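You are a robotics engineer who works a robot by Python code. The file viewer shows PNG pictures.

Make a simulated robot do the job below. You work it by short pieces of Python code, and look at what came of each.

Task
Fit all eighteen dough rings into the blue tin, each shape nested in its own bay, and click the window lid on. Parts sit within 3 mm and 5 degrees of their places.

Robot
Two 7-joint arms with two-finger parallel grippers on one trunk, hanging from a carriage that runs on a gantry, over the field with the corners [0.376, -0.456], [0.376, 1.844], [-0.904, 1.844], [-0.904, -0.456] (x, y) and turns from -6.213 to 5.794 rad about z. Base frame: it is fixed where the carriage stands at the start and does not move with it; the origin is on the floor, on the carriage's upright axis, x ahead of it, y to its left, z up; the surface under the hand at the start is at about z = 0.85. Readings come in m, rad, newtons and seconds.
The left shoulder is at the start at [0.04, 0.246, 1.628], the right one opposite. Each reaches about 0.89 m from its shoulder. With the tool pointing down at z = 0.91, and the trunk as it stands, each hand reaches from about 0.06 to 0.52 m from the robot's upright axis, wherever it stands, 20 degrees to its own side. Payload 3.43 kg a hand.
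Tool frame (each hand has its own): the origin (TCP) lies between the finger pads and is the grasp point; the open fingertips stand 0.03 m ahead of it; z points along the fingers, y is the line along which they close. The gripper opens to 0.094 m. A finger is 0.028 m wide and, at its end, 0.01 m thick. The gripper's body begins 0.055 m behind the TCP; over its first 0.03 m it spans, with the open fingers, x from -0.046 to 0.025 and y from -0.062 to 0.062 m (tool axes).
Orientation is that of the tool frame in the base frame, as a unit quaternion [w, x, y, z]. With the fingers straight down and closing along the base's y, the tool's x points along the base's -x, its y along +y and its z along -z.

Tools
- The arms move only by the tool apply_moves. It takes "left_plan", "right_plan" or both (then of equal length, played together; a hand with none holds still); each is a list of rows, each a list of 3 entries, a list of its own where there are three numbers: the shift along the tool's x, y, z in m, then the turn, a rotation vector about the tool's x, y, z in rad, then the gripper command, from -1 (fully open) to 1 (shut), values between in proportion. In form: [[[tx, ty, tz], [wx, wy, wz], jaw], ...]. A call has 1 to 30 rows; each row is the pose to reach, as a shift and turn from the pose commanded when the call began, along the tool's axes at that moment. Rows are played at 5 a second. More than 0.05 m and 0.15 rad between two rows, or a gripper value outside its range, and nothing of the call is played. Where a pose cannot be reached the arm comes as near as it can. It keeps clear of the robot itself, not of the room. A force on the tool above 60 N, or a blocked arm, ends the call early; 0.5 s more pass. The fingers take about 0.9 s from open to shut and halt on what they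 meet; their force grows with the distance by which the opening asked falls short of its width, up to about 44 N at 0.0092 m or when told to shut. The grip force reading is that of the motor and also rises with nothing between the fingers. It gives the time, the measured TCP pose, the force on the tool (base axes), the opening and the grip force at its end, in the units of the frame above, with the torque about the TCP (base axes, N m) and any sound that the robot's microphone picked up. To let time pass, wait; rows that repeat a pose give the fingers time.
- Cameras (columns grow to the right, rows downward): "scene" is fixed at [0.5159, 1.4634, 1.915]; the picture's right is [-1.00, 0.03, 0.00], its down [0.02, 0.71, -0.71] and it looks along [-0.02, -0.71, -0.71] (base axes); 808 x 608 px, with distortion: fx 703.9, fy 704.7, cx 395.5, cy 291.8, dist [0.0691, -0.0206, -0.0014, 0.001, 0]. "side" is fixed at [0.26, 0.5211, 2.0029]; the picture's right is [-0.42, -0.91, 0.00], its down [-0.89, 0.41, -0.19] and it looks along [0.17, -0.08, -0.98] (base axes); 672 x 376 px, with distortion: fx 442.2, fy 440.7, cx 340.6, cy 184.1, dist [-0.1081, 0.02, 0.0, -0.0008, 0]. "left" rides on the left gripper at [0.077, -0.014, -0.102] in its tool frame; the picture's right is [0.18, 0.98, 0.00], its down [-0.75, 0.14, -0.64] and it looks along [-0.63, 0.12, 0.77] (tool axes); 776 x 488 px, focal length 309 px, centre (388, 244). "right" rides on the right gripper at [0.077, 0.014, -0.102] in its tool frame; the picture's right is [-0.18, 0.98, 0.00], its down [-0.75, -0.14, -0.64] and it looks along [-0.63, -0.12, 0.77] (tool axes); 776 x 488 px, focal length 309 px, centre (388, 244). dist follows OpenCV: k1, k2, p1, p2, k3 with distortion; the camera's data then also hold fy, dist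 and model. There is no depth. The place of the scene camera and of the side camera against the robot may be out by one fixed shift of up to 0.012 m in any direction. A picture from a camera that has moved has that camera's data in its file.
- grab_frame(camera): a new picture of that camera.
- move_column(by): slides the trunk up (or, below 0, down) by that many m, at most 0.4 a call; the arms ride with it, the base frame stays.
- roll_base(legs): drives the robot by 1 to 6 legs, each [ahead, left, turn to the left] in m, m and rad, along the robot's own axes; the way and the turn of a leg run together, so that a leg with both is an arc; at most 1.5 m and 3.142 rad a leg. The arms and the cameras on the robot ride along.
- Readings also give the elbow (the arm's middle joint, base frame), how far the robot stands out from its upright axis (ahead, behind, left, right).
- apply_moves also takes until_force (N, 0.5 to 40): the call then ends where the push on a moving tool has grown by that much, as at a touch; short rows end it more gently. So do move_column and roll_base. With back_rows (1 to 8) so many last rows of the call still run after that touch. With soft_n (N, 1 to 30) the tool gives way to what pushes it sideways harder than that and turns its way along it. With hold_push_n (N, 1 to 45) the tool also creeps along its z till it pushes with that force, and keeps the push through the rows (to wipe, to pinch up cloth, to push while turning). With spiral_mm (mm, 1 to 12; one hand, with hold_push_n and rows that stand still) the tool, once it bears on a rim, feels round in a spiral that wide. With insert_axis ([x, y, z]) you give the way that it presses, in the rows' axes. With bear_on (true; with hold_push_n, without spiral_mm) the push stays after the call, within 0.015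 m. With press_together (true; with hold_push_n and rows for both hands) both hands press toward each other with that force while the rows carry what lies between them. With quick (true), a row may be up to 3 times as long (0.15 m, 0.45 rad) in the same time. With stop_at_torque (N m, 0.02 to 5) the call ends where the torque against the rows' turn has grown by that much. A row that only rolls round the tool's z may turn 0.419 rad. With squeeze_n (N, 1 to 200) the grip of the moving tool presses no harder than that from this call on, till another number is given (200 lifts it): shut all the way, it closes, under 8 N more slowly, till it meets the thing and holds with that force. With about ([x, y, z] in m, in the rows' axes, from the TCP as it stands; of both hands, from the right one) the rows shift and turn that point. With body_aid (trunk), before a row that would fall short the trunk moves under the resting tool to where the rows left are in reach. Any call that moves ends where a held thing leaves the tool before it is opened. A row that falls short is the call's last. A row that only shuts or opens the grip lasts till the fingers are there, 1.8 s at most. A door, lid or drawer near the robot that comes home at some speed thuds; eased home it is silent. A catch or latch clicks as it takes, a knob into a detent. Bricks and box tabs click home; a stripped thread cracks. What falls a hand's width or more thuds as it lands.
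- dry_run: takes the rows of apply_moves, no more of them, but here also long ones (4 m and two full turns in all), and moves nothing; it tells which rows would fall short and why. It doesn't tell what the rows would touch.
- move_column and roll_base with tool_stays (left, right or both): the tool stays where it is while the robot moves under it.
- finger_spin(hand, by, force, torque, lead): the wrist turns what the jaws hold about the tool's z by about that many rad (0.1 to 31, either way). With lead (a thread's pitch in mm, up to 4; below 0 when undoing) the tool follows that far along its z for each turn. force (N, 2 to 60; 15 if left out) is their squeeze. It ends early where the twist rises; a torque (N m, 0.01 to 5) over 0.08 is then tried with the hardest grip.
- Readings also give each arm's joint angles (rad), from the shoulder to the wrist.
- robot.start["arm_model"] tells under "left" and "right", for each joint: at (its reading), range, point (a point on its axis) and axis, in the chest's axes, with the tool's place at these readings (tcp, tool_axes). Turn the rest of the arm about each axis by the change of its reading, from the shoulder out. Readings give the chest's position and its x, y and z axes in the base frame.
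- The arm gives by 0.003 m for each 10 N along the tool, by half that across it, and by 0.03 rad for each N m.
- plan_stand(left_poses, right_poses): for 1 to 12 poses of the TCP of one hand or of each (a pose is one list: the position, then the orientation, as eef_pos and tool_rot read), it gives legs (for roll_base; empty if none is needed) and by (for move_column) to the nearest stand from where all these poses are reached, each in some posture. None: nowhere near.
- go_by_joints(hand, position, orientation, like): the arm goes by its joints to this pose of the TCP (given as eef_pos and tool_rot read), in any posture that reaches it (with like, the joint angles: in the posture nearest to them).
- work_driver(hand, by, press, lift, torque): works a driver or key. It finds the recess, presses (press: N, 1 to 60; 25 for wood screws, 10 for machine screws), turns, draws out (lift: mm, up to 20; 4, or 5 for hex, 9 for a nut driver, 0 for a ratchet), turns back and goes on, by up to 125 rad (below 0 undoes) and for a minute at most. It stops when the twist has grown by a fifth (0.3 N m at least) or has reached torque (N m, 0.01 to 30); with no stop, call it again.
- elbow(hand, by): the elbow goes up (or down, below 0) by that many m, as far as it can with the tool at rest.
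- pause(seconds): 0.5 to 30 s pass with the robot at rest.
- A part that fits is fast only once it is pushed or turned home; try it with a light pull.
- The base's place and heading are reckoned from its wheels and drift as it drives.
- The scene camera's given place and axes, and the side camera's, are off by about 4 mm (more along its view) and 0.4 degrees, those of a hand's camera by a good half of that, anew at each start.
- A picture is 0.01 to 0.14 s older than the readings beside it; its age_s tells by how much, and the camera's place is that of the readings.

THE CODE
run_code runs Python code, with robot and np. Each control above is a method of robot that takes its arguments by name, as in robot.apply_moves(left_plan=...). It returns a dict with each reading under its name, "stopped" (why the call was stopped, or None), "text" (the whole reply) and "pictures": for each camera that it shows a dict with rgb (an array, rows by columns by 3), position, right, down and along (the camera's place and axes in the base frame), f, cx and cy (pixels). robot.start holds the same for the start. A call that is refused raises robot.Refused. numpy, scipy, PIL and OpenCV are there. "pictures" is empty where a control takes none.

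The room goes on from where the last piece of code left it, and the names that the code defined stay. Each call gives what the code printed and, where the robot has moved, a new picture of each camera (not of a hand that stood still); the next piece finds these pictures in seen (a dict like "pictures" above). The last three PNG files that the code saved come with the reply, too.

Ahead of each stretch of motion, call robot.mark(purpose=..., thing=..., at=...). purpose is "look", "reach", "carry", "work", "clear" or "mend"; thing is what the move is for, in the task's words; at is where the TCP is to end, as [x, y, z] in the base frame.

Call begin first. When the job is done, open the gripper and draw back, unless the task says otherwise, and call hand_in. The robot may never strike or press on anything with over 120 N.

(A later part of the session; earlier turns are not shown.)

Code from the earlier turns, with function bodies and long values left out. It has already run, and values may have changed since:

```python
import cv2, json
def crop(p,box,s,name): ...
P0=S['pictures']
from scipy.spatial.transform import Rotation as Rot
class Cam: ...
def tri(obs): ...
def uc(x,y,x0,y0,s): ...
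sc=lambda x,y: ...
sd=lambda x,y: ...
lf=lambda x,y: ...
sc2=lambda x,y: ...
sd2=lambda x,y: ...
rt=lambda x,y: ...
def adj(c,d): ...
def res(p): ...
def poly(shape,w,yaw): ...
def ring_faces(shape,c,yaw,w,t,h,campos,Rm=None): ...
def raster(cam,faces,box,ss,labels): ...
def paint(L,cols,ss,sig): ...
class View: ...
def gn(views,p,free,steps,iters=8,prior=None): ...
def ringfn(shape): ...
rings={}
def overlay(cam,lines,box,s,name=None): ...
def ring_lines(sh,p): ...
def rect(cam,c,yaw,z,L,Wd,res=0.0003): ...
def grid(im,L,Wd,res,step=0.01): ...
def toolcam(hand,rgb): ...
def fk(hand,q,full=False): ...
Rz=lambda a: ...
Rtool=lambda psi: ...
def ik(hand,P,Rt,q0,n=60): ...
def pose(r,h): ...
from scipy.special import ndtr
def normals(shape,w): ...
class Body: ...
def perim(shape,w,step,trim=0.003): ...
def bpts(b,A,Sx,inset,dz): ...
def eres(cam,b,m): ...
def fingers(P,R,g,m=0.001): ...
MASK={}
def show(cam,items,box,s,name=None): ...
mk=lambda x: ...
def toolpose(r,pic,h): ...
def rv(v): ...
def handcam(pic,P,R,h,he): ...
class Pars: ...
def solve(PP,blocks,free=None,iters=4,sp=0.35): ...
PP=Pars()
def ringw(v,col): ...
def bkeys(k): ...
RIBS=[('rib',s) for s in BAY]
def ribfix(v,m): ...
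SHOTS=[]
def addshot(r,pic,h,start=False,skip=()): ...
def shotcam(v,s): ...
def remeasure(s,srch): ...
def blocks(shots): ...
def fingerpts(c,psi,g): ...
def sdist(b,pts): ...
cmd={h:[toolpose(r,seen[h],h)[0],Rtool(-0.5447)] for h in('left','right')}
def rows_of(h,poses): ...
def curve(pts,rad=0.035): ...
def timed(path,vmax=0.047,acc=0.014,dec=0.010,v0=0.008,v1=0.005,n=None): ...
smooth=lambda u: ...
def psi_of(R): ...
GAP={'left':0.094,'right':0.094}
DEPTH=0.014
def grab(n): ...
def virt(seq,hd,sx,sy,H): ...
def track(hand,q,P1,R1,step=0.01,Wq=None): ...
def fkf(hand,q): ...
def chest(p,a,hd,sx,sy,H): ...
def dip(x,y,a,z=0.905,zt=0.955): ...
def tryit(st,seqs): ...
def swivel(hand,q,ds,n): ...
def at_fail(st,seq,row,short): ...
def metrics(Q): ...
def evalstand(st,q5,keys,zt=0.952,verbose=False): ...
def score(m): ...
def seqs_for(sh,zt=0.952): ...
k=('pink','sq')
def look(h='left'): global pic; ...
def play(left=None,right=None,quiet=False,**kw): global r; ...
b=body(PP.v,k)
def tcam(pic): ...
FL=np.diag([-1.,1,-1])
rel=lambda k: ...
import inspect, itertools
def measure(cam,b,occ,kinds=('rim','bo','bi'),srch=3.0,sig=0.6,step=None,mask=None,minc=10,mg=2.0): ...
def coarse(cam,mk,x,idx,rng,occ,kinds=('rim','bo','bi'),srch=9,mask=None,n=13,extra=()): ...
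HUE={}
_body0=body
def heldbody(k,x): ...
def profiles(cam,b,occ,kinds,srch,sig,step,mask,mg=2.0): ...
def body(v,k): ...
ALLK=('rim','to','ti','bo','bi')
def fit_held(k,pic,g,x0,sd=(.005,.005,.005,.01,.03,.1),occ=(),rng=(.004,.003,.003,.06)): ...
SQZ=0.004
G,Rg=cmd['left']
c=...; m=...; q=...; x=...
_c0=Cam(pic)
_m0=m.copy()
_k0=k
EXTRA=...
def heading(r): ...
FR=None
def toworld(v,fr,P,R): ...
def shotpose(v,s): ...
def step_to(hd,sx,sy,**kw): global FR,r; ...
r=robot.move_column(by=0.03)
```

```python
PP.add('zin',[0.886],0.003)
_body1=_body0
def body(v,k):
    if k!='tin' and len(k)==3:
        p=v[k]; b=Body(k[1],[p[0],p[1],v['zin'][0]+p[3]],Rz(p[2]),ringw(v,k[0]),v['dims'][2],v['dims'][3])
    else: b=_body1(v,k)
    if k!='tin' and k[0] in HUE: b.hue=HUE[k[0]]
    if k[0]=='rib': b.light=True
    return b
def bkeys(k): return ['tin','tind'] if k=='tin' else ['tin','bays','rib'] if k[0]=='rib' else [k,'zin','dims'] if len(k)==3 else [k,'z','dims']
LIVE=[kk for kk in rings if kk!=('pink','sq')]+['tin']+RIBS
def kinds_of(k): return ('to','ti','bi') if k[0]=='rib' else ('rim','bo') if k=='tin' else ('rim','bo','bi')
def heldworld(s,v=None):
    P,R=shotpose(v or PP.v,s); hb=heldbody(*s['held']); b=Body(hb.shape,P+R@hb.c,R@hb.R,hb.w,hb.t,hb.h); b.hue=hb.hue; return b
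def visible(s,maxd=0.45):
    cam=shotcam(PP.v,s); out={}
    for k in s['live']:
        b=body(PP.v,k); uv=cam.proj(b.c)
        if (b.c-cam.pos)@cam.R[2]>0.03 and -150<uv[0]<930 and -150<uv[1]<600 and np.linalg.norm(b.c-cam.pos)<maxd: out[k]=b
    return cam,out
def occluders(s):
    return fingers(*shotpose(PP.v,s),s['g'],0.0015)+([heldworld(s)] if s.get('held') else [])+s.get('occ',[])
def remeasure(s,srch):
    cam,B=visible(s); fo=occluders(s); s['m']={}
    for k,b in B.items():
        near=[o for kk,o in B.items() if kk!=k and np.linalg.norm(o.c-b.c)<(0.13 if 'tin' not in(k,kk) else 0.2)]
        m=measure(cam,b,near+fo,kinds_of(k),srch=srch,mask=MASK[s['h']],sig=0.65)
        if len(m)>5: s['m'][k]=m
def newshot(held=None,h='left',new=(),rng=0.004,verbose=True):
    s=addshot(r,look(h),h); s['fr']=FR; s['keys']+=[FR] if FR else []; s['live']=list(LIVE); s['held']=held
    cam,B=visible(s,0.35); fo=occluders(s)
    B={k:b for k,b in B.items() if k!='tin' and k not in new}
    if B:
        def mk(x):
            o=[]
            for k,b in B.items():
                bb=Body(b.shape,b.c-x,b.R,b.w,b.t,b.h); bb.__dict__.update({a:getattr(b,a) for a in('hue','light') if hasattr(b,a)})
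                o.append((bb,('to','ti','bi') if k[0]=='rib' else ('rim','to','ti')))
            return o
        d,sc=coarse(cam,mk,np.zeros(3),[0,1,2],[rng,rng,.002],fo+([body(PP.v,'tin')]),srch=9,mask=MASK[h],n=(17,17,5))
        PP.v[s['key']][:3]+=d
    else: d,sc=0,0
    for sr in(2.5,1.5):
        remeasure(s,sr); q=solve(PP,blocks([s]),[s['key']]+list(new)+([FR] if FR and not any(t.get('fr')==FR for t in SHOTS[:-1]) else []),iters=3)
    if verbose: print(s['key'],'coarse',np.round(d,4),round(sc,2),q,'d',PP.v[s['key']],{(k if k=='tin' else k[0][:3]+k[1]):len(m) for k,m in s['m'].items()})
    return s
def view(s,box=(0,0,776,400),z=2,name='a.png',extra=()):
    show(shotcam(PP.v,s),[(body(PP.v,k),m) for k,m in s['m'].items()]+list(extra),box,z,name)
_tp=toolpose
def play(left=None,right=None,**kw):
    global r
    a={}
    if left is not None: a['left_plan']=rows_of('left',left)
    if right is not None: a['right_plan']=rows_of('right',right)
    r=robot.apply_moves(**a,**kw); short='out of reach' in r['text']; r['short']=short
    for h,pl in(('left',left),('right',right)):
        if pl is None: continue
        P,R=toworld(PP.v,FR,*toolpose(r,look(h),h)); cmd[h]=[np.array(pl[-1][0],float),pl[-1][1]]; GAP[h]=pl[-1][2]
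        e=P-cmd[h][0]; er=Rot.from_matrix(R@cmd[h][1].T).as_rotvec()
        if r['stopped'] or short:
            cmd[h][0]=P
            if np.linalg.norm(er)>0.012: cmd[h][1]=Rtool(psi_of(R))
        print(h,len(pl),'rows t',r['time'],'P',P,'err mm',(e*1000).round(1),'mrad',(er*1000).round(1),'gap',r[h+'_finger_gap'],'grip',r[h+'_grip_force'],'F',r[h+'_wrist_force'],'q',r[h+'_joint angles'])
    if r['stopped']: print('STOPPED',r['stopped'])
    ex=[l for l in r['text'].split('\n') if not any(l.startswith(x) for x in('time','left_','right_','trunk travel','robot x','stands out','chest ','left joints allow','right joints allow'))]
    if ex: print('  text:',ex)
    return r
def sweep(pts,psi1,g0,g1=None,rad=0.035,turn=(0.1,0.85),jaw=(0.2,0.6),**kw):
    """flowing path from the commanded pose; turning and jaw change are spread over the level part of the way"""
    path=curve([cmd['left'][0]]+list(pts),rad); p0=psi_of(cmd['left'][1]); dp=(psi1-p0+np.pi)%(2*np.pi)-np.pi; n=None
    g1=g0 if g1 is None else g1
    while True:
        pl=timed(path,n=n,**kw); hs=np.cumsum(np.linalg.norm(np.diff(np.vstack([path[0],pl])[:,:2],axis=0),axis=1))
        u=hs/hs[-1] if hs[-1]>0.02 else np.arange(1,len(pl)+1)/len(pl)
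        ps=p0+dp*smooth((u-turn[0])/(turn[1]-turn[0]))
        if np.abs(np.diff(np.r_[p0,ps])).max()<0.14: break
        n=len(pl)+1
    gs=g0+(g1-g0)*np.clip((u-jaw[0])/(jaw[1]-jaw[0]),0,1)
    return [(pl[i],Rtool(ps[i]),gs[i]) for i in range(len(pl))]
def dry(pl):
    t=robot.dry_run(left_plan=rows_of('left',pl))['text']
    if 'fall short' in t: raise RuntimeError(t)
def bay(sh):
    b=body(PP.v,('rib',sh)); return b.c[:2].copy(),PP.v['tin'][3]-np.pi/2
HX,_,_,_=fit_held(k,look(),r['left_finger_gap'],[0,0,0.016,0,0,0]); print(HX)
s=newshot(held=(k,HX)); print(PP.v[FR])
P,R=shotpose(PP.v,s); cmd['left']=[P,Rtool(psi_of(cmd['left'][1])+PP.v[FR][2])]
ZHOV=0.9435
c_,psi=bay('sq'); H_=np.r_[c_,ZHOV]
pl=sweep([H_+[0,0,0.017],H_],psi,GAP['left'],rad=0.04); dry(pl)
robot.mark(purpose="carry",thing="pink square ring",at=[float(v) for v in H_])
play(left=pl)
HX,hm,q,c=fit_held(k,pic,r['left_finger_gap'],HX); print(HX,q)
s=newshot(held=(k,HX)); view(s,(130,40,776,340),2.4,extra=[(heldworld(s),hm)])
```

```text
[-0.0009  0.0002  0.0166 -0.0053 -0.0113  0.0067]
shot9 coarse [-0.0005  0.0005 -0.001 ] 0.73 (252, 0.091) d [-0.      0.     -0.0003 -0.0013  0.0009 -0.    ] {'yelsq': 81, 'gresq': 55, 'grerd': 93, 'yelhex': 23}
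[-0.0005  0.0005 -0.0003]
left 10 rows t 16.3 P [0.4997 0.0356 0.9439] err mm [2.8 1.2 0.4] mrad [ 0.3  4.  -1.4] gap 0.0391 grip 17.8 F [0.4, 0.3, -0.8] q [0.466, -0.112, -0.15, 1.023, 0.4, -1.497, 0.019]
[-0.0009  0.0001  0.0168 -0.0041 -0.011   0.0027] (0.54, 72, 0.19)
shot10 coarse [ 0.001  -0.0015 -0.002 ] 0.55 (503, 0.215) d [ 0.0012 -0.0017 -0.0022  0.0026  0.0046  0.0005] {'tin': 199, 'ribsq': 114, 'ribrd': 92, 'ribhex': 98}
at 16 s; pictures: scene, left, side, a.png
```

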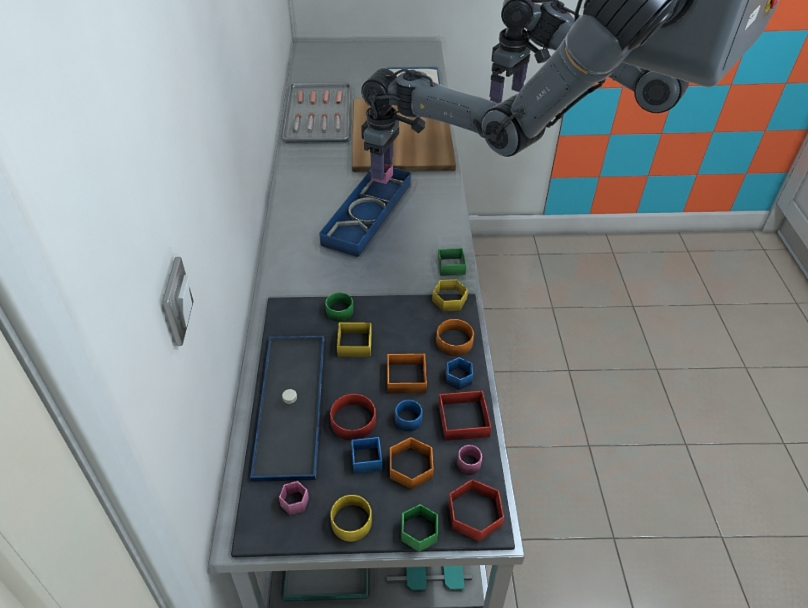

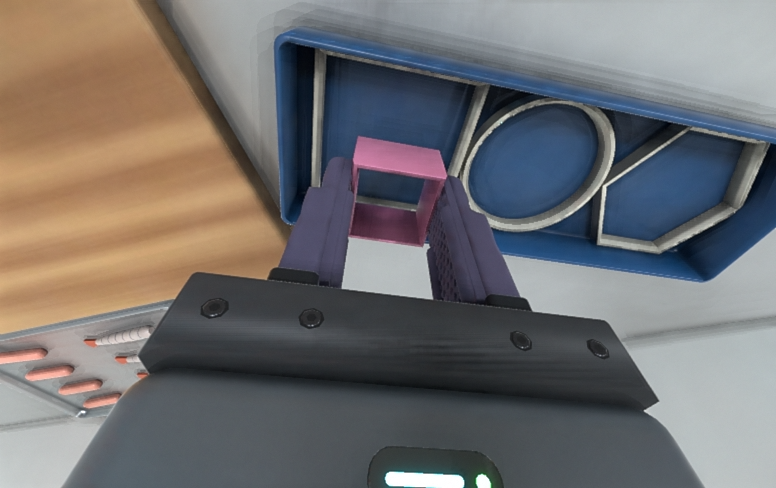

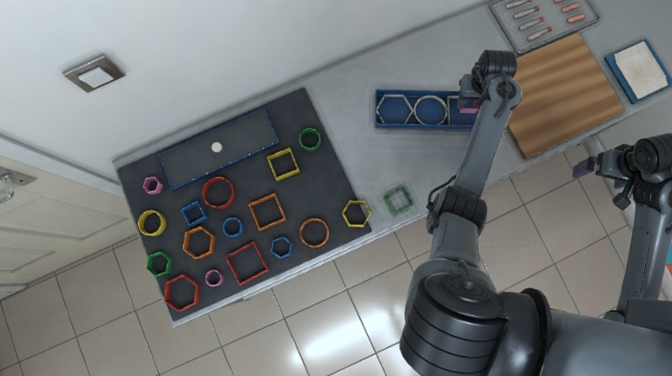

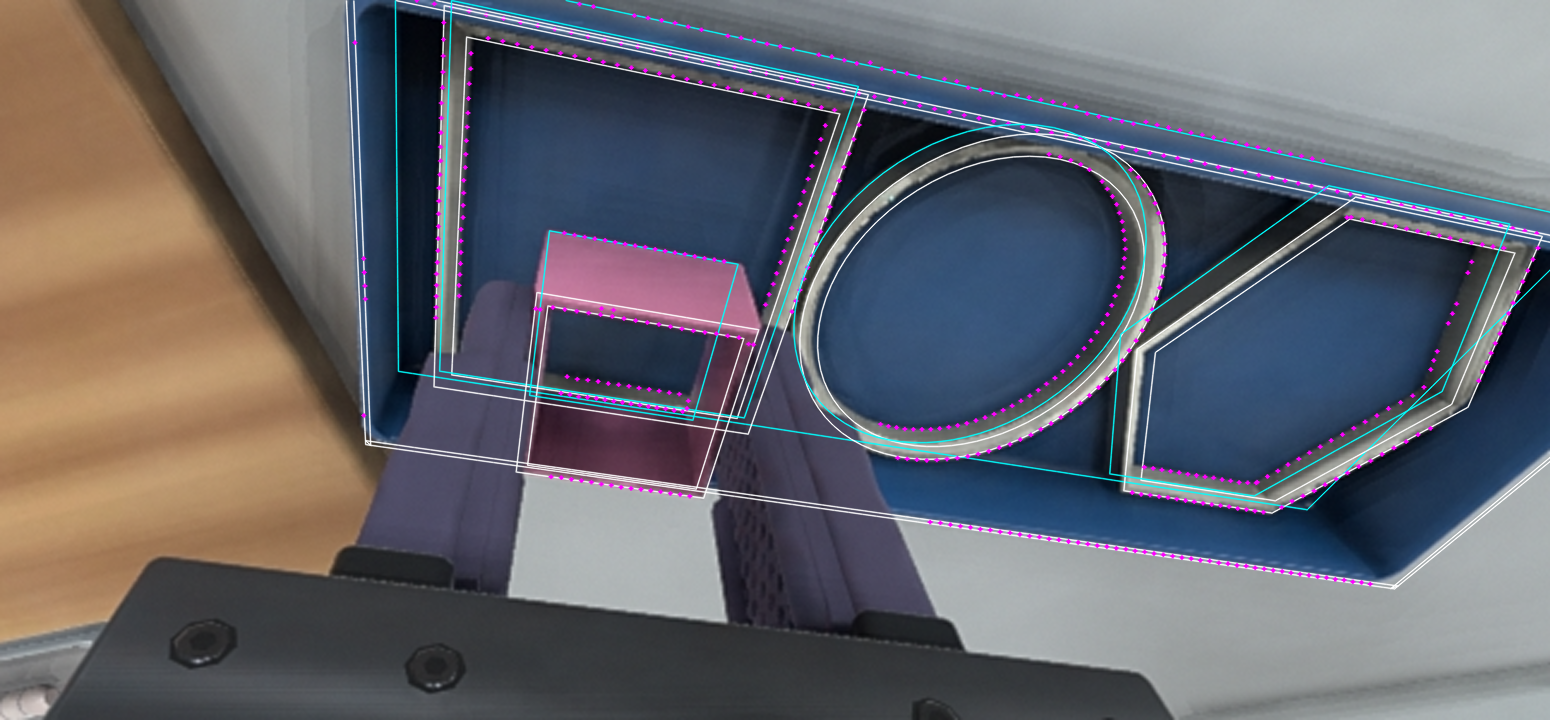

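```python
crop(pic,(265,20,505,150),6,'b.png')
TINH=np.array([-0.68,-0.05,0.73])
_body2=body
def body(v,k):
    b=_body2(v,k)
    if k=='tin': b.hue=TINH
    return b
def kinds_of(k): return ('to','ti','bi') if k[0]=='rib' else ('to','ti','bo') if k=='tin' else ('rim','bo','bi')
for t in SHOTS:
    if t['h'] in MASK and 'live' not in t: t['live']=[kk for kk in list(rings)+['tin']+RIBS if kk not in t['skip']]
    if t['h'] not in MASK: t['m'].pop('tin',None)
def visible(s,maxd=None):
    maxd=maxd or (0.8 if int(s['key'][4:])<9 else 0.45)
    cam=shotcam(PP.v,s); out={}
    for k in s['live']:
        b=body(PP.v,k); uv=cam.proj(b.c)
        if (b.c-cam.pos)@cam.R[2]>0.03 and -150<uv[0]<930 and -150<uv[1]<600 and np.linalg.norm(b.c-cam.pos)<maxd: out[k]=b
    return cam,out
PP.v[s['key']][:]=0
for sr in(4,3,2,1.5):
    for t in SHOTS[2:]: remeasure(t,sr if any(kk=='tin' for kk in t['m']) else 1.5)
    print(solve(PP,blocks(SHOTS)+EXTRA,iters=3))
for kk in('he_left','he_right','z','dims','tin','tind','bays','rib',FR,s['key'],'shot7'): print(kk,PP.v[kk],PP.post[kk])
view(s,(250,20,776,300),3,extra=[(heldworld(s),hm)]); view(SHOTS[7],(260,20,740,270),3.2,'c.png')
```

```text
(6341, 0.124)
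(6256, 0.121)
(6178, 0.118)
(6105, 0.111)
he_left [-0.0015 -0.0018  0.0008 -0.0004  0.0023  0.0041] [0.0011 0.0002 0.0012 0.0006 0.0007 0.0016]
he_right [ 0.0008  0.0024 -0.0002  0.0027 -0.0068 -0.0001] [0.0013 0.0008 0.0012 0.001  0.0013 0.0018]
z [0.889  0.8794] [0.0012 0.0012]
dims [0.0394 0.008  0.0021 0.0294] [0.0001 0.     0.0001 0.0001]
tin [0.5362 0.1196 0.8904 1.124 ] [0.0011 0.0008 0.0012 0.0017]
tind [0.3027 0.0979 0.0019 0.0368] [0.0005 0.0002 0.0001 0.0003]
bays [-0.0927  0.0005  0.0992] [0.0002 0.0001 0.0002]
rib [0.0912 0.0045 0.0233 0.0093 0.87  ] [0.0002 0.0001 0.0001 0.0002 0.0198]
fr37 [-0.0004  0.0006 -0.0002] [0.0007 0.0007 0.0011]
shot10 [ 0.      0.0001  0.0001 -0.002   0.001   0.    ] [0.0005 0.0005 0.0003 0.0008 0.001  0.0009]
shot7 [ 0.0004 -0.0002  0.0001 -0.0005 -0.      0.0001] [0.0004 0.0004 0.0004 0.0009 0.001  0.0009]
at 16 s; pictures: b.png, a.png, c.png
```

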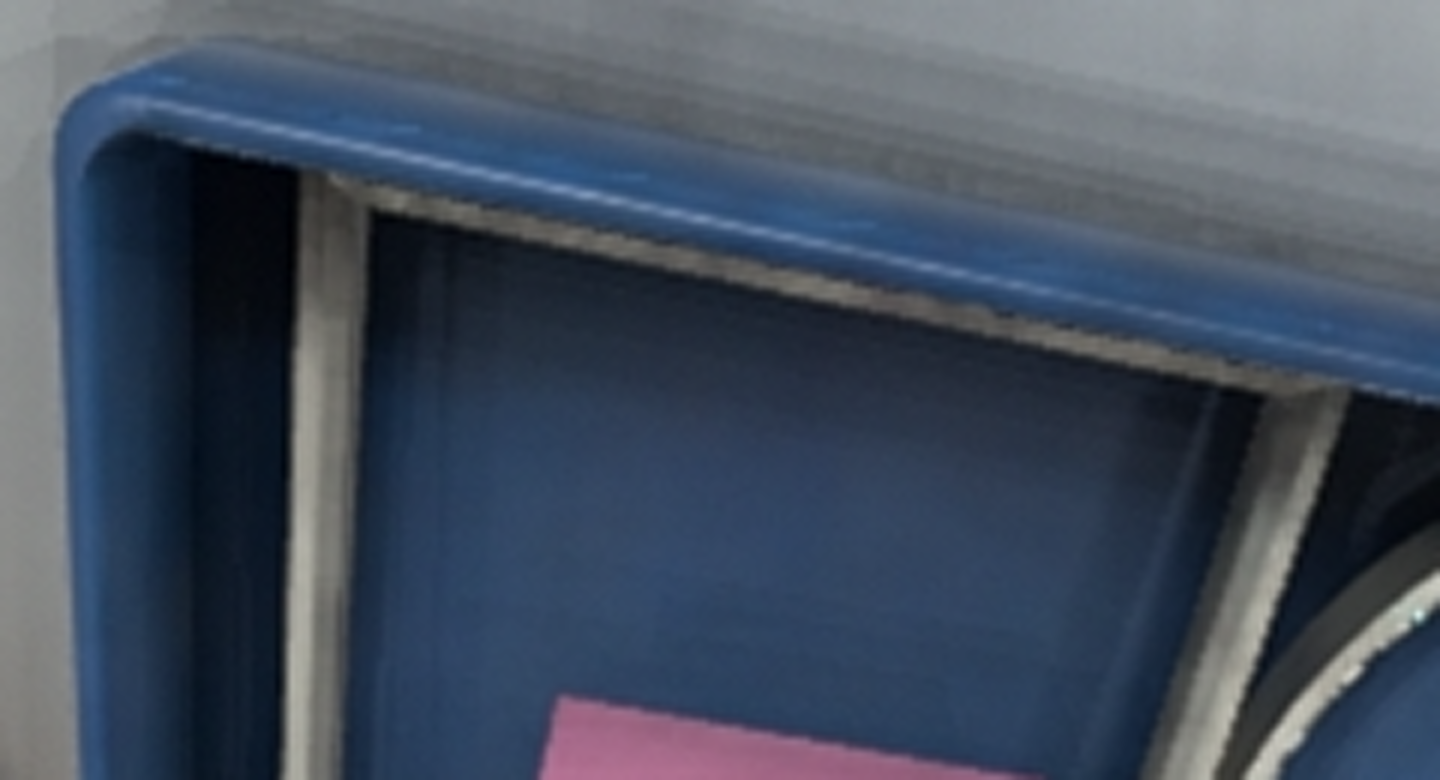

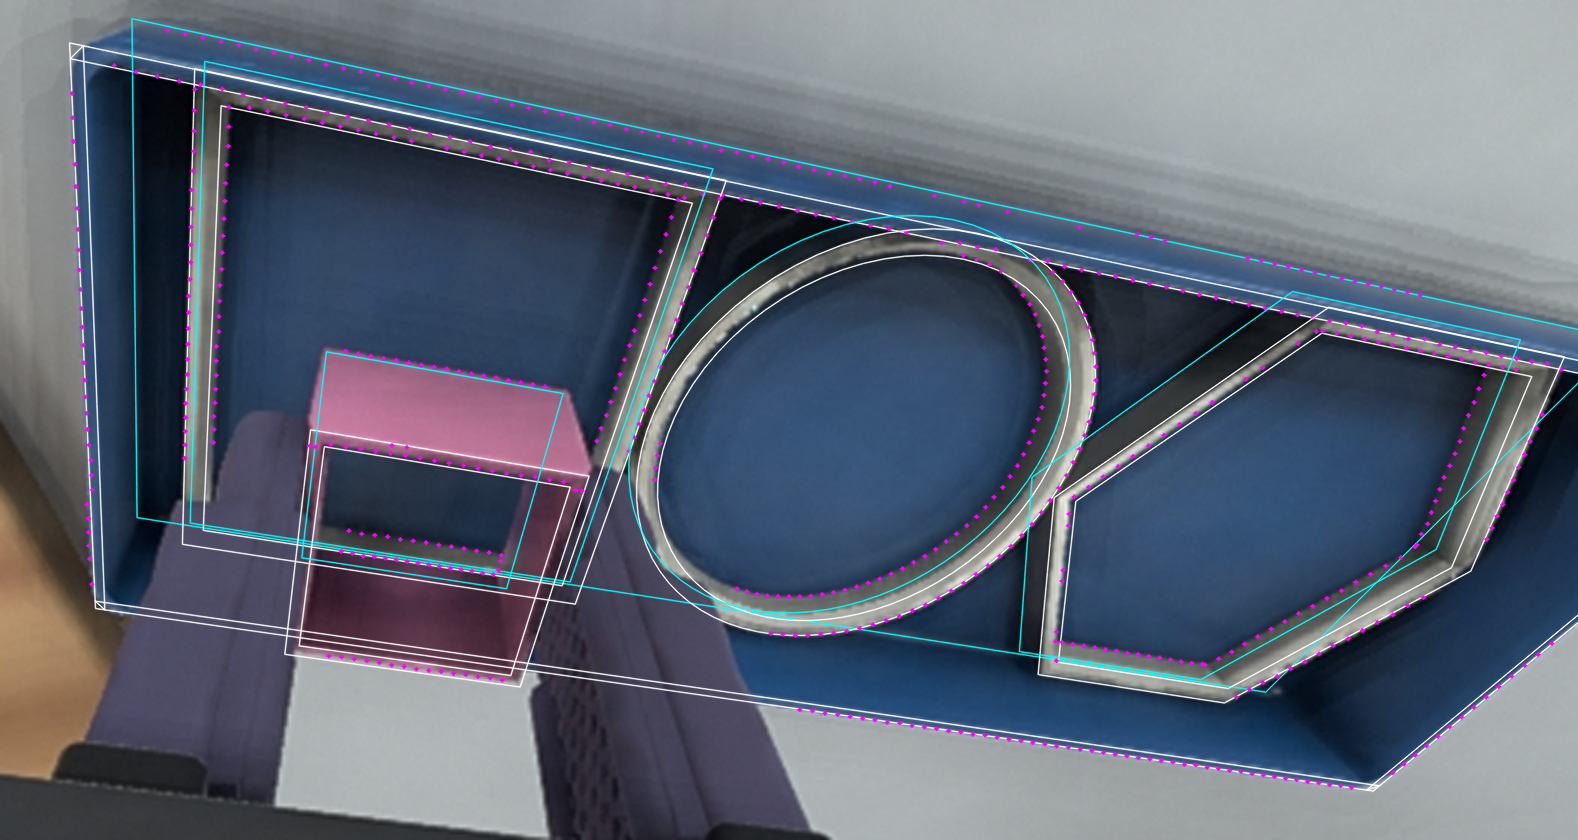

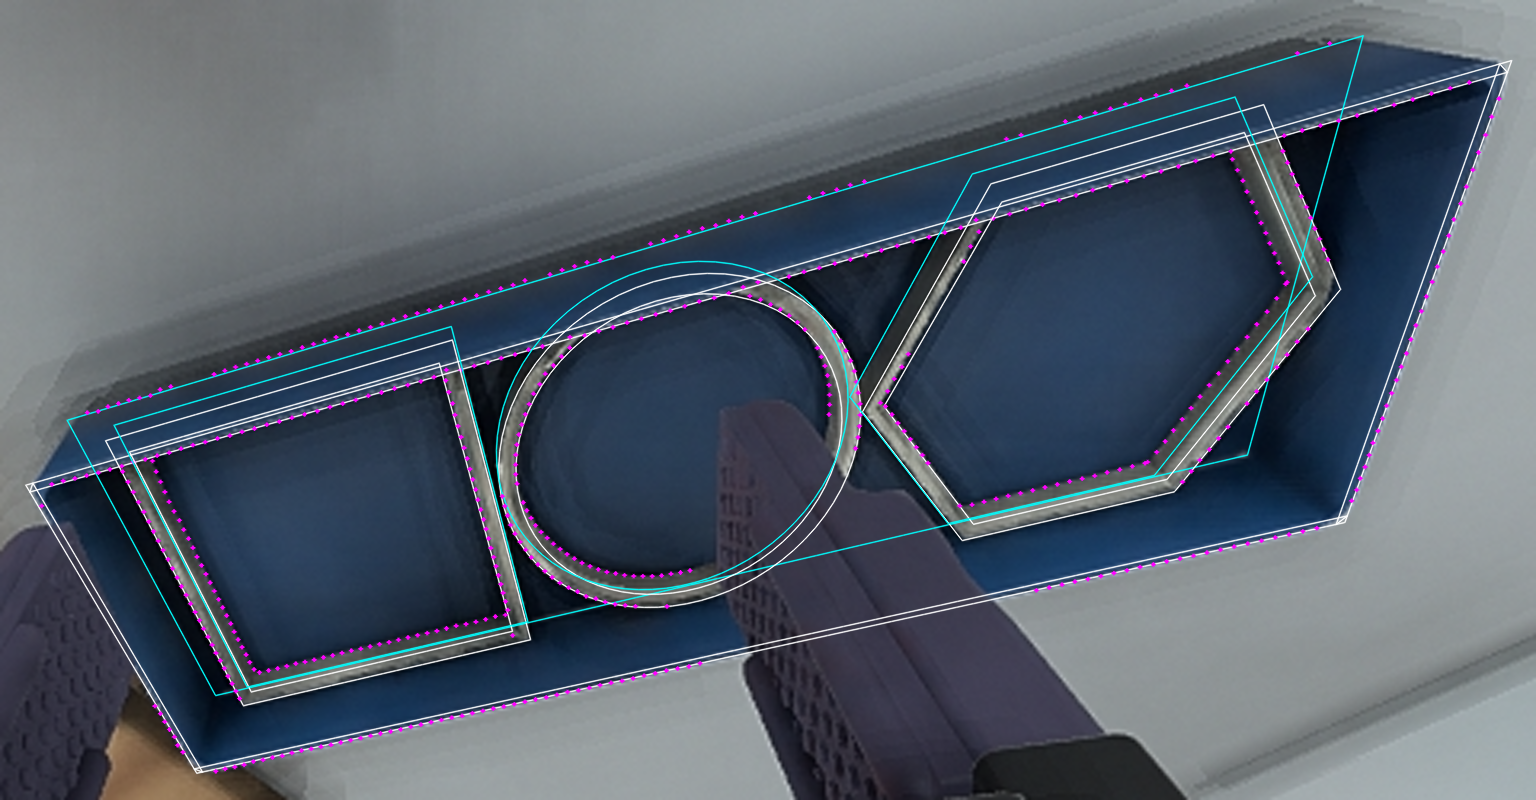

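```python
def aim(s,k,target=None):
    """shift and turn of the tool that bring the held ring over the bay's middle"""
    hb=heldworld(s); P,R=shotpose(PP.v,s); c_,psi=bay(k[1])
    if target is not None: c_=np.array(target)
    mid=hb.c-hb.R[:,2]*0.015; yaw=np.arctan2(hb.R[1,0],hb.R[0,0]); per={'sq':np.pi/2,'hex':np.pi/3}.get(k[1])
    dpsi=0 if per is None else (psi-yaw+per/2)%per-per/2
    mid2=P+Rz(dpsi)@(mid-P)
    return np.r_[c_-mid2[:2],0],dpsi,hb.c[2]-0.030
HXg=np.array([-0.0006,0.0,0.0161,0,0,0.001]); s['held']=(k,HXg)
d,dpsi,zb=aim(s,k); print(d,dpsi,zb,shotpose(PP.v,s)[0],cmd['left'][0])
Pc,Rc=cmd['left']; R2=Rz(dpsi)@Rc; g=GAP['left']
dz=list(np.arange(0.004,zb-0.8615,0.0048)); dz+=list(np.arange(dz[-1]+0.002,zb-0.850,0.001))
pl=[(Pc+d*min(1,(i+1)/2)-[0,0,z],R2,g) for i,z in enumerate(dz)]; print(len(pl))
robot.mark(purpose="carry",thing="pink square ring",at=[float(v) for v in Pc+d-[0,0,zb-0.855]])
play(left=pl,until_force=3)
x,hm,q,c=fit_held(k,pic,r['left_finger_gap'],HXg); print(x,q)
s=newshot(held=(k,HXg)); print(aim(s,k),shotpose(PP.v,s)[0]); view(s,(200,0,776,300),2.6,extra=[(heldworld(s),hm)])
```

```text
[-0.0041  0.0005  0.    ] -0.0008501303623524858 0.8979179388712563 [0.4999 0.0358 0.944 ] [0.4969 0.0344 0.9435]
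21
left 21 rows t 19.9 P [0.4942 0.035  0.9044] err mm [1.4 0.1 8.7] mrad [-0.8  3.8 -0.8] gap 0.0391 grip 17.6 F [-1.2, 0.6, 1.5] q [0.483, -0.138, -0.103, 0.88, 0.361, -1.367, 0.033]
STOPPED stopped in row 16 (left hand): the force on the tool changed by as much as was asked; the commanded pose now lies on the row's line, as far along as the tool got
  text: ["stopped in row 16 (left hand): the force on the tool changed by as much as was asked; the commanded pose now lies on the row's line, as far along as the tool got"]
[-0.0005  0.0001  0.0169  0.0013 -0.0087  0.0031] (0.55, 93, 0.181)
shot11 coarse [ 0.     -0.0005  0.    ] 0.53 (312, 0.146) d [ 0.0001 -0.0003  0.0002 -0.0029  0.0006 -0.0001] {'tin': 132, 'ribsq': 56, 'ribrd': 84, 'ribhex': 40}
(array([0.0015, 0.0017, 0.    ]), np.float64(-0.000453362453201267), np.float64(0.8585645037071062)) [0.4942 0.0347 0.9047]
at 20 s; pictures: scene, left, side, a.png
```

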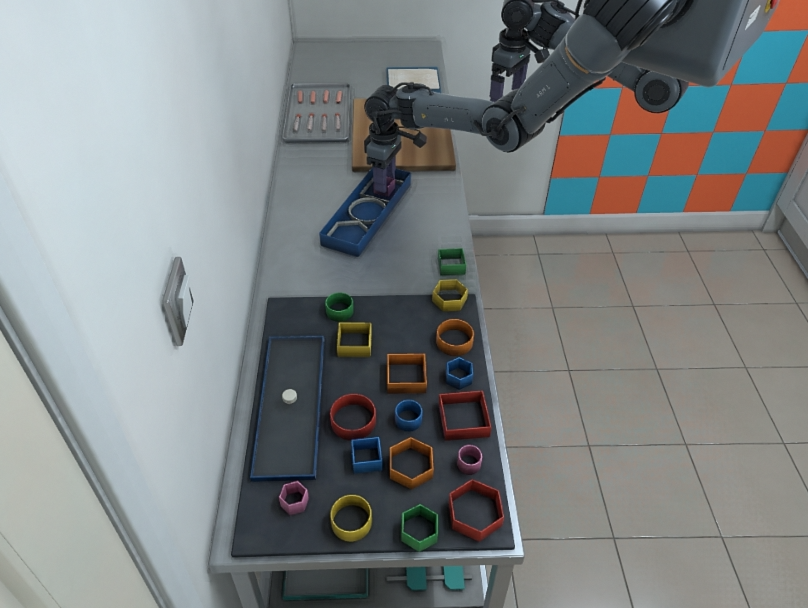

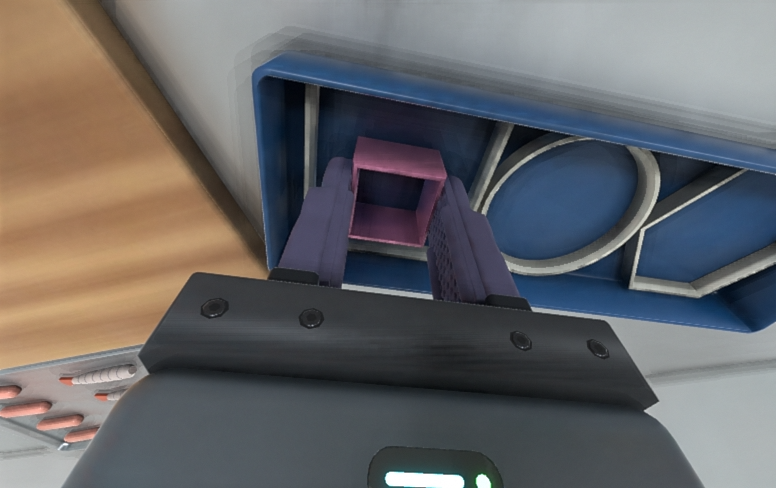

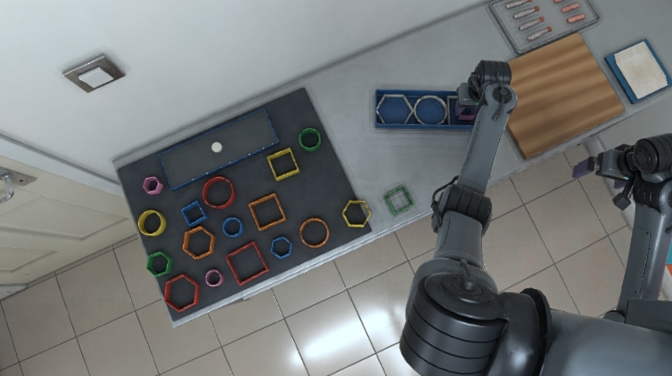

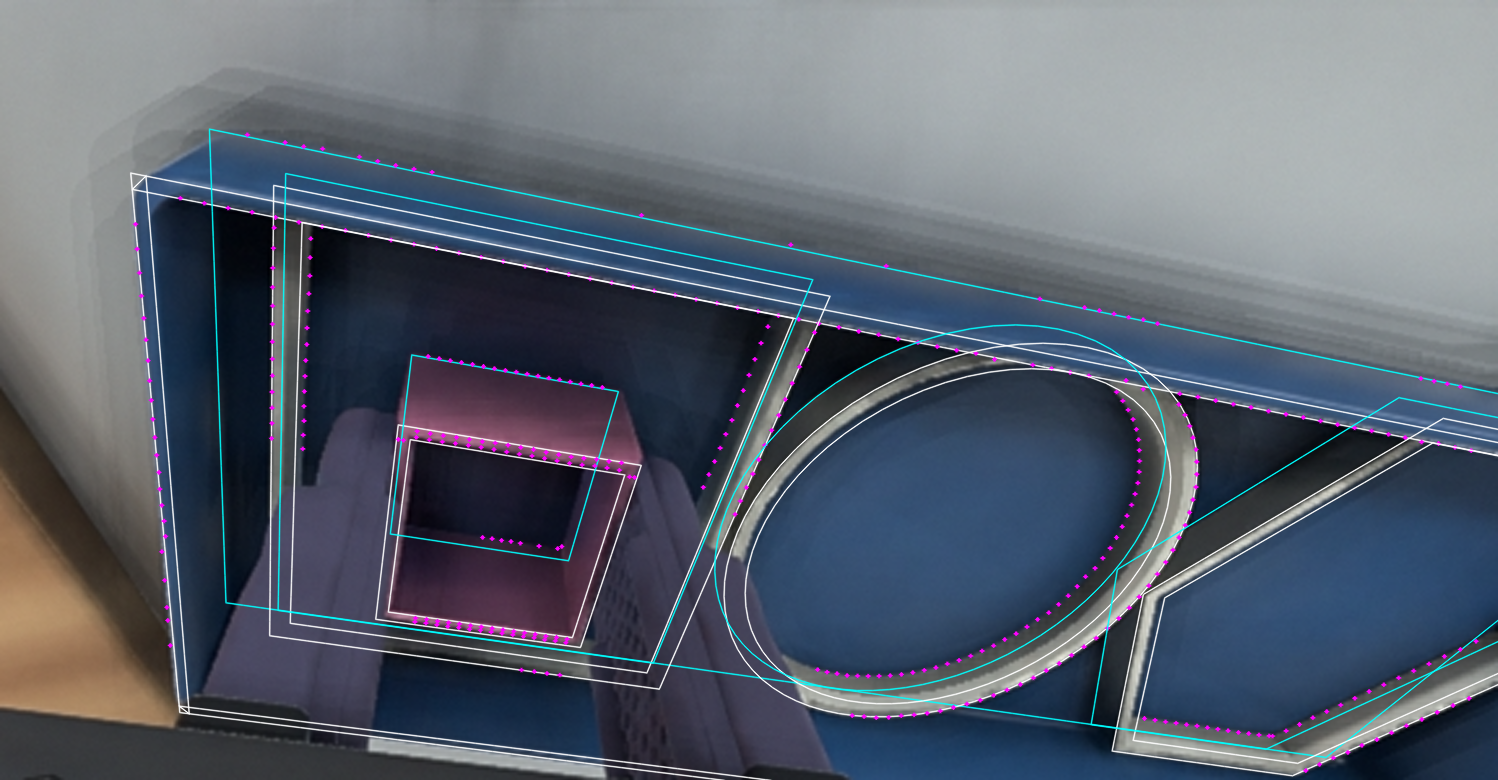

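```python
print(solve(PP,blocks(SHOTS)+EXTRA,iters=2))
for kk in('he_left','z','tin','tind','bays','rib','shot10','shot11'): print(kk,PP.v[kk])
print(aim(SHOTS[10],k),aim(s,k))
d,dpsi,zb=aim(s,k); Pc,Rc=cmd['left']; P=shotpose(PP.v,s)[0]; print(P,Pc)
robot.mark(purpose="carry",thing="pink square ring",at=[float(v) for v in P+d])
play(left=[(Pc+d*0.3+[0,0,.001],Rc,g),(Pc+d+[0,0,.001],Rc,g),(Pc+d+[0,0,.0003],Rc,g)])
s=newshot(held=(k,HXg)); print(aim(s,k),shotpose(PP.v,s)[0])
```

```text
(6417, 0.112)
he_left [-0.0013 -0.0018  0.0008  0.0001  0.0021  0.0042]
z [0.889  0.8794]
tin [0.5361 0.1197 0.8904 1.1241]
tind [0.3027 0.098  0.002  0.0366]
bays [-0.0927  0.0004  0.0992]
rib [0.091  0.0044 0.023  0.0095 0.8629]
shot10 [-0.      0.0002  0.     -0.0014  0.0009  0.0001]
shot11 [ 0.     -0.0002  0.0002 -0.0023  0.0002  0.0001]
(array([-0.0043,  0.0006,  0.    ]), np.float64(-0.0010475304156143395), np.float64(0.8978212970730953)) (array([0.0013, 0.0017, 0.    ]), np.float64(-0.0007755856743246747), np.float64(0.8585159726699974))
[0.4943 0.0347 0.9046] [0.4942 0.035  0.9044]
left 3 rows t 21.5 P [0.4948 0.0381 0.9046] err mm [-0.7  1.4 -0.1] mrad [-1.   4.1  0.1] gap 0.0391 grip 18.2 F [-0.3, -0.6, -0.8] q [0.476, -0.134, -0.103, 0.892, 0.361, -1.372, 0.03]
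shot12 coarse [ 0.     -0.0005  0.    ] 0.55 (323, 0.147) d [-0.     -0.0003  0.0002 -0.0015 -0.0003 -0.0003] {'tin': 141, 'ribsq': 57, 'ribrd': 82, 'ribhex': 43}
(array([ 0.0008, -0.0014,  0.    ]), np.float64(-0.001148120099685901), np.float64(0.8587249580921618)) [0.4948 0.0378 0.9048]
at 21 s; pictures: scene, left, side
```

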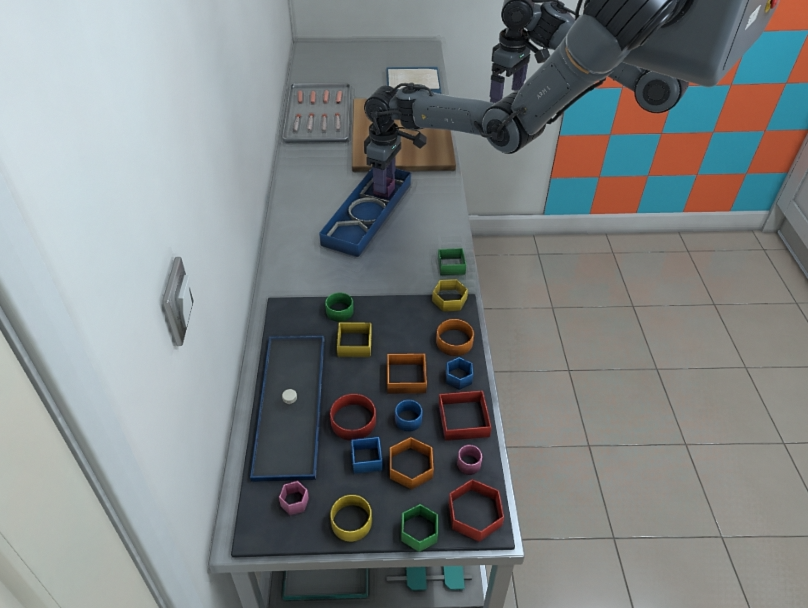

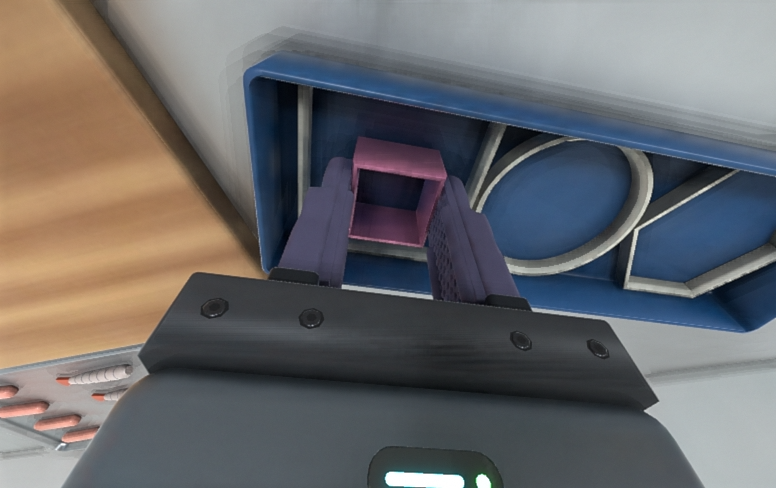

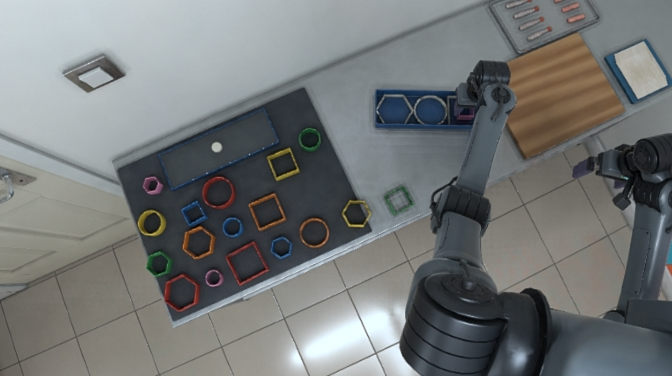

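```python
d,dpsi,zb=aim(s,k); Pc,Rc=cmd['left']; P=shotpose(PP.v,s)[0]
robot.mark(purpose="carry",thing="pink square ring",at=[float(v) for v in P+d])
play(left=[(Pc+d*0.6+[0,0,.0003],Rc,g),(Pc+d+[0,0,.0002],Rc,g)])
s=newshot(held=(k,HXg)); print(aim(s,k),shotpose(PP.v,s)[0],shotpose(PP.v,s)[0]-P,d)
```

```text
left 2 rows t 22.1 P [0.4965 0.036  0.9048] err mm [ 0.2  0.7 -0.1] mrad [-1.9  3.9 -0. ] gap 0.0391 grip 18.0 F [0.2, -0.5, -0.5] q [0.487, -0.136, -0.099, 0.874, 0.358, -1.365, 0.033]
shot13 coarse [-0.0005 -0.0005  0.    ] 0.55 (328, 0.126) d [-0.0003 -0.0004 -0.0001 -0.0012  0.0001 -0.0002] {'tin': 143, 'ribsq': 60, 'ribrd': 85, 'ribhex': 40}
(array([-0.0006,  0.0009,  0.    ]), np.float64(-0.0011154817762200064), np.float64(0.8586520688718995)) [0.4962 0.0356 0.9048] [ 0.0015 -0.0022 -0.0001] [ 0.0008 -0.0014  0.    ]
at 22 s; pictures: scene, side
```

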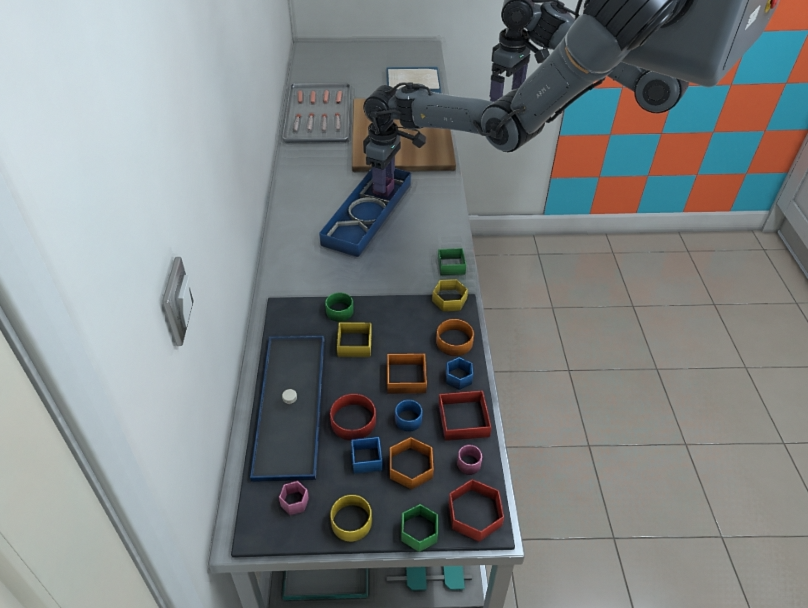

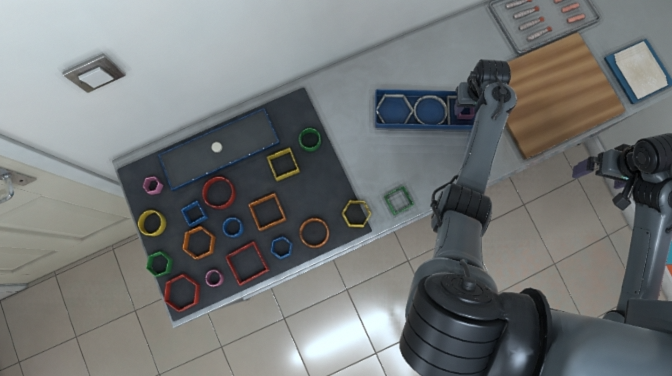

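```python
s2=newshot(held=(k,HXg)); print(aim(s2,k),shotpose(PP.v,s2)[0],pic['position'],SHOTS[-2]['cam'].pos,pic['age_s'])
print(np.abs(pic['rgb'].astype(int)-SHOTS[-2]['cam'].rgb).mean())
SHOTS.pop();
```

```text
shot14 coarse [-0.0005 -0.0005  0.    ] 0.56 (335, 0.124) d [-0.0003 -0.0004 -0.0001 -0.0012  0.0001 -0.0002] {'tin': 150, 'ribsq': 60, 'ribrd': 85, 'ribhex': 40}
(array([-0.0006,  0.0009,  0.    ]), np.float64(-0.0011327438418782254), np.float64(0.8586545971999839)) [0.4962 0.0356 0.9048] [0.4208 0.0562 1.0074] [0.4208 0.0562 1.0074] 0.026
12.900616514562559
at 22 s; pictures: none, as the robot has not moved
```

```python
d,dpsi,zb=aim(s,k); Pc,Rc=cmd['left']; P=shotpose(PP.v,s)[0]
robot.mark(purpose="clear",thing="pink square ring",at=[float(v) for v in P+d*.5])
w=ringw(PP.v,k[0])
play(left=[(Pc+d*0.5,Rc,g),(Pc+d*0.5,Rc,w+0.006)])
def register(k):
    kk=k+('in',); c_,psi=bay(k[1]); yaw=psi
    if kk not in PP.v: PP.add(kk,[c_[0],c_[1],yaw,0],[.004,.004,.1 if k[1]!='rd' else 1e-6,.0003])
    if kk not in LIVE: LIVE.append(kk)
    return kk
PP.add('zin',[0.8885],0.001)
def report(sh=None):
    for kk in LIVE:
        if len(kk)==3 and kk!='tin' and (sh is None or kk[1]==sh):
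            c_,psi=bay(kk[1]); p=PP.v[kk]; e=Rz(-PP.v['tin'][3])[:2,:2]@(p[:2]-c_)
            print('  ',kk[0],kk[1],'off (along, across) mm',(e*1000).round(1),'turn',round(float(np.degrees(p[2]-psi)),1),'dz',round(p[3]*1000,1))
def kinds_of(k): return ('to','ti','bi') if k[0]=='rib' else ('to','ti','bo') if k=='tin' else ALLK if len(k)==3 else ('rim','bo','bi')
def placedshot(k,held=None):
    kk=register(k); s=newshot(held=held,new=[],verbose=False) if False else None
    LIVE.remove(kk); s=newshot(held=held,verbose=False) if False else None; LIVE.append(kk)
    s=newshot(held=held,new=[kk])
    cam=shotcam(PP.v,s)
    def mk(x):
        v=dict(PP.v); v[kk]=x; return body(v,kk)
    occ=occluders(s)+[body(PP.v,j) for j in LIVE if j!=kk and (j=='tin' or j[1]==k[1] and len(j)==3)]
    x0=PP.mu[kk].copy()
    x,sc=coarse(cam,mk,x0,[0,1],[.004,.004],occ,kinds=ALLK,mask=MASK['left'],n=21,srch=11); PP.v[kk][:]=x
    for sr in(2,1.5):
        remeasure(s,sr); q=solve(PP,blocks([s]),[s['key'],kk],iters=3)
    print('placed',round(sc,2),q,len(s['m'].get(kk,[]))); report(k[1]); return s
s=placedshot(k); view(s,(230,40,560,300),4)
```

```text
left 2 rows t 23.2 P [0.4951 0.0359 0.9043] err mm [-0.9  0.1 -0.6] mrad [-1.5  4.4  0.3] gap 0.0449 grip 0.1 F [-0.1, 0.1, -0.5] q [0.483, -0.138, -0.101, 0.88, 0.36, -1.367, 0.033]
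shot14 coarse [ 0.0005 -0.0005  0.    ] 0.55 (385, 0.14) d [-0.     -0.0004  0.0004 -0.001   0.0001 -0.0006] {'tin': 137, 'ribsq': 54, 'ribrd': 79, 'ribhex': 40, 'pinsq': 75}
placed 0.57 (393, 0.142) 76
   pink sq off (along, across) mm [-1.   0.7] turn 0.4 dz -0.3
at 23 s; pictures: scene, left, side, a.png
```

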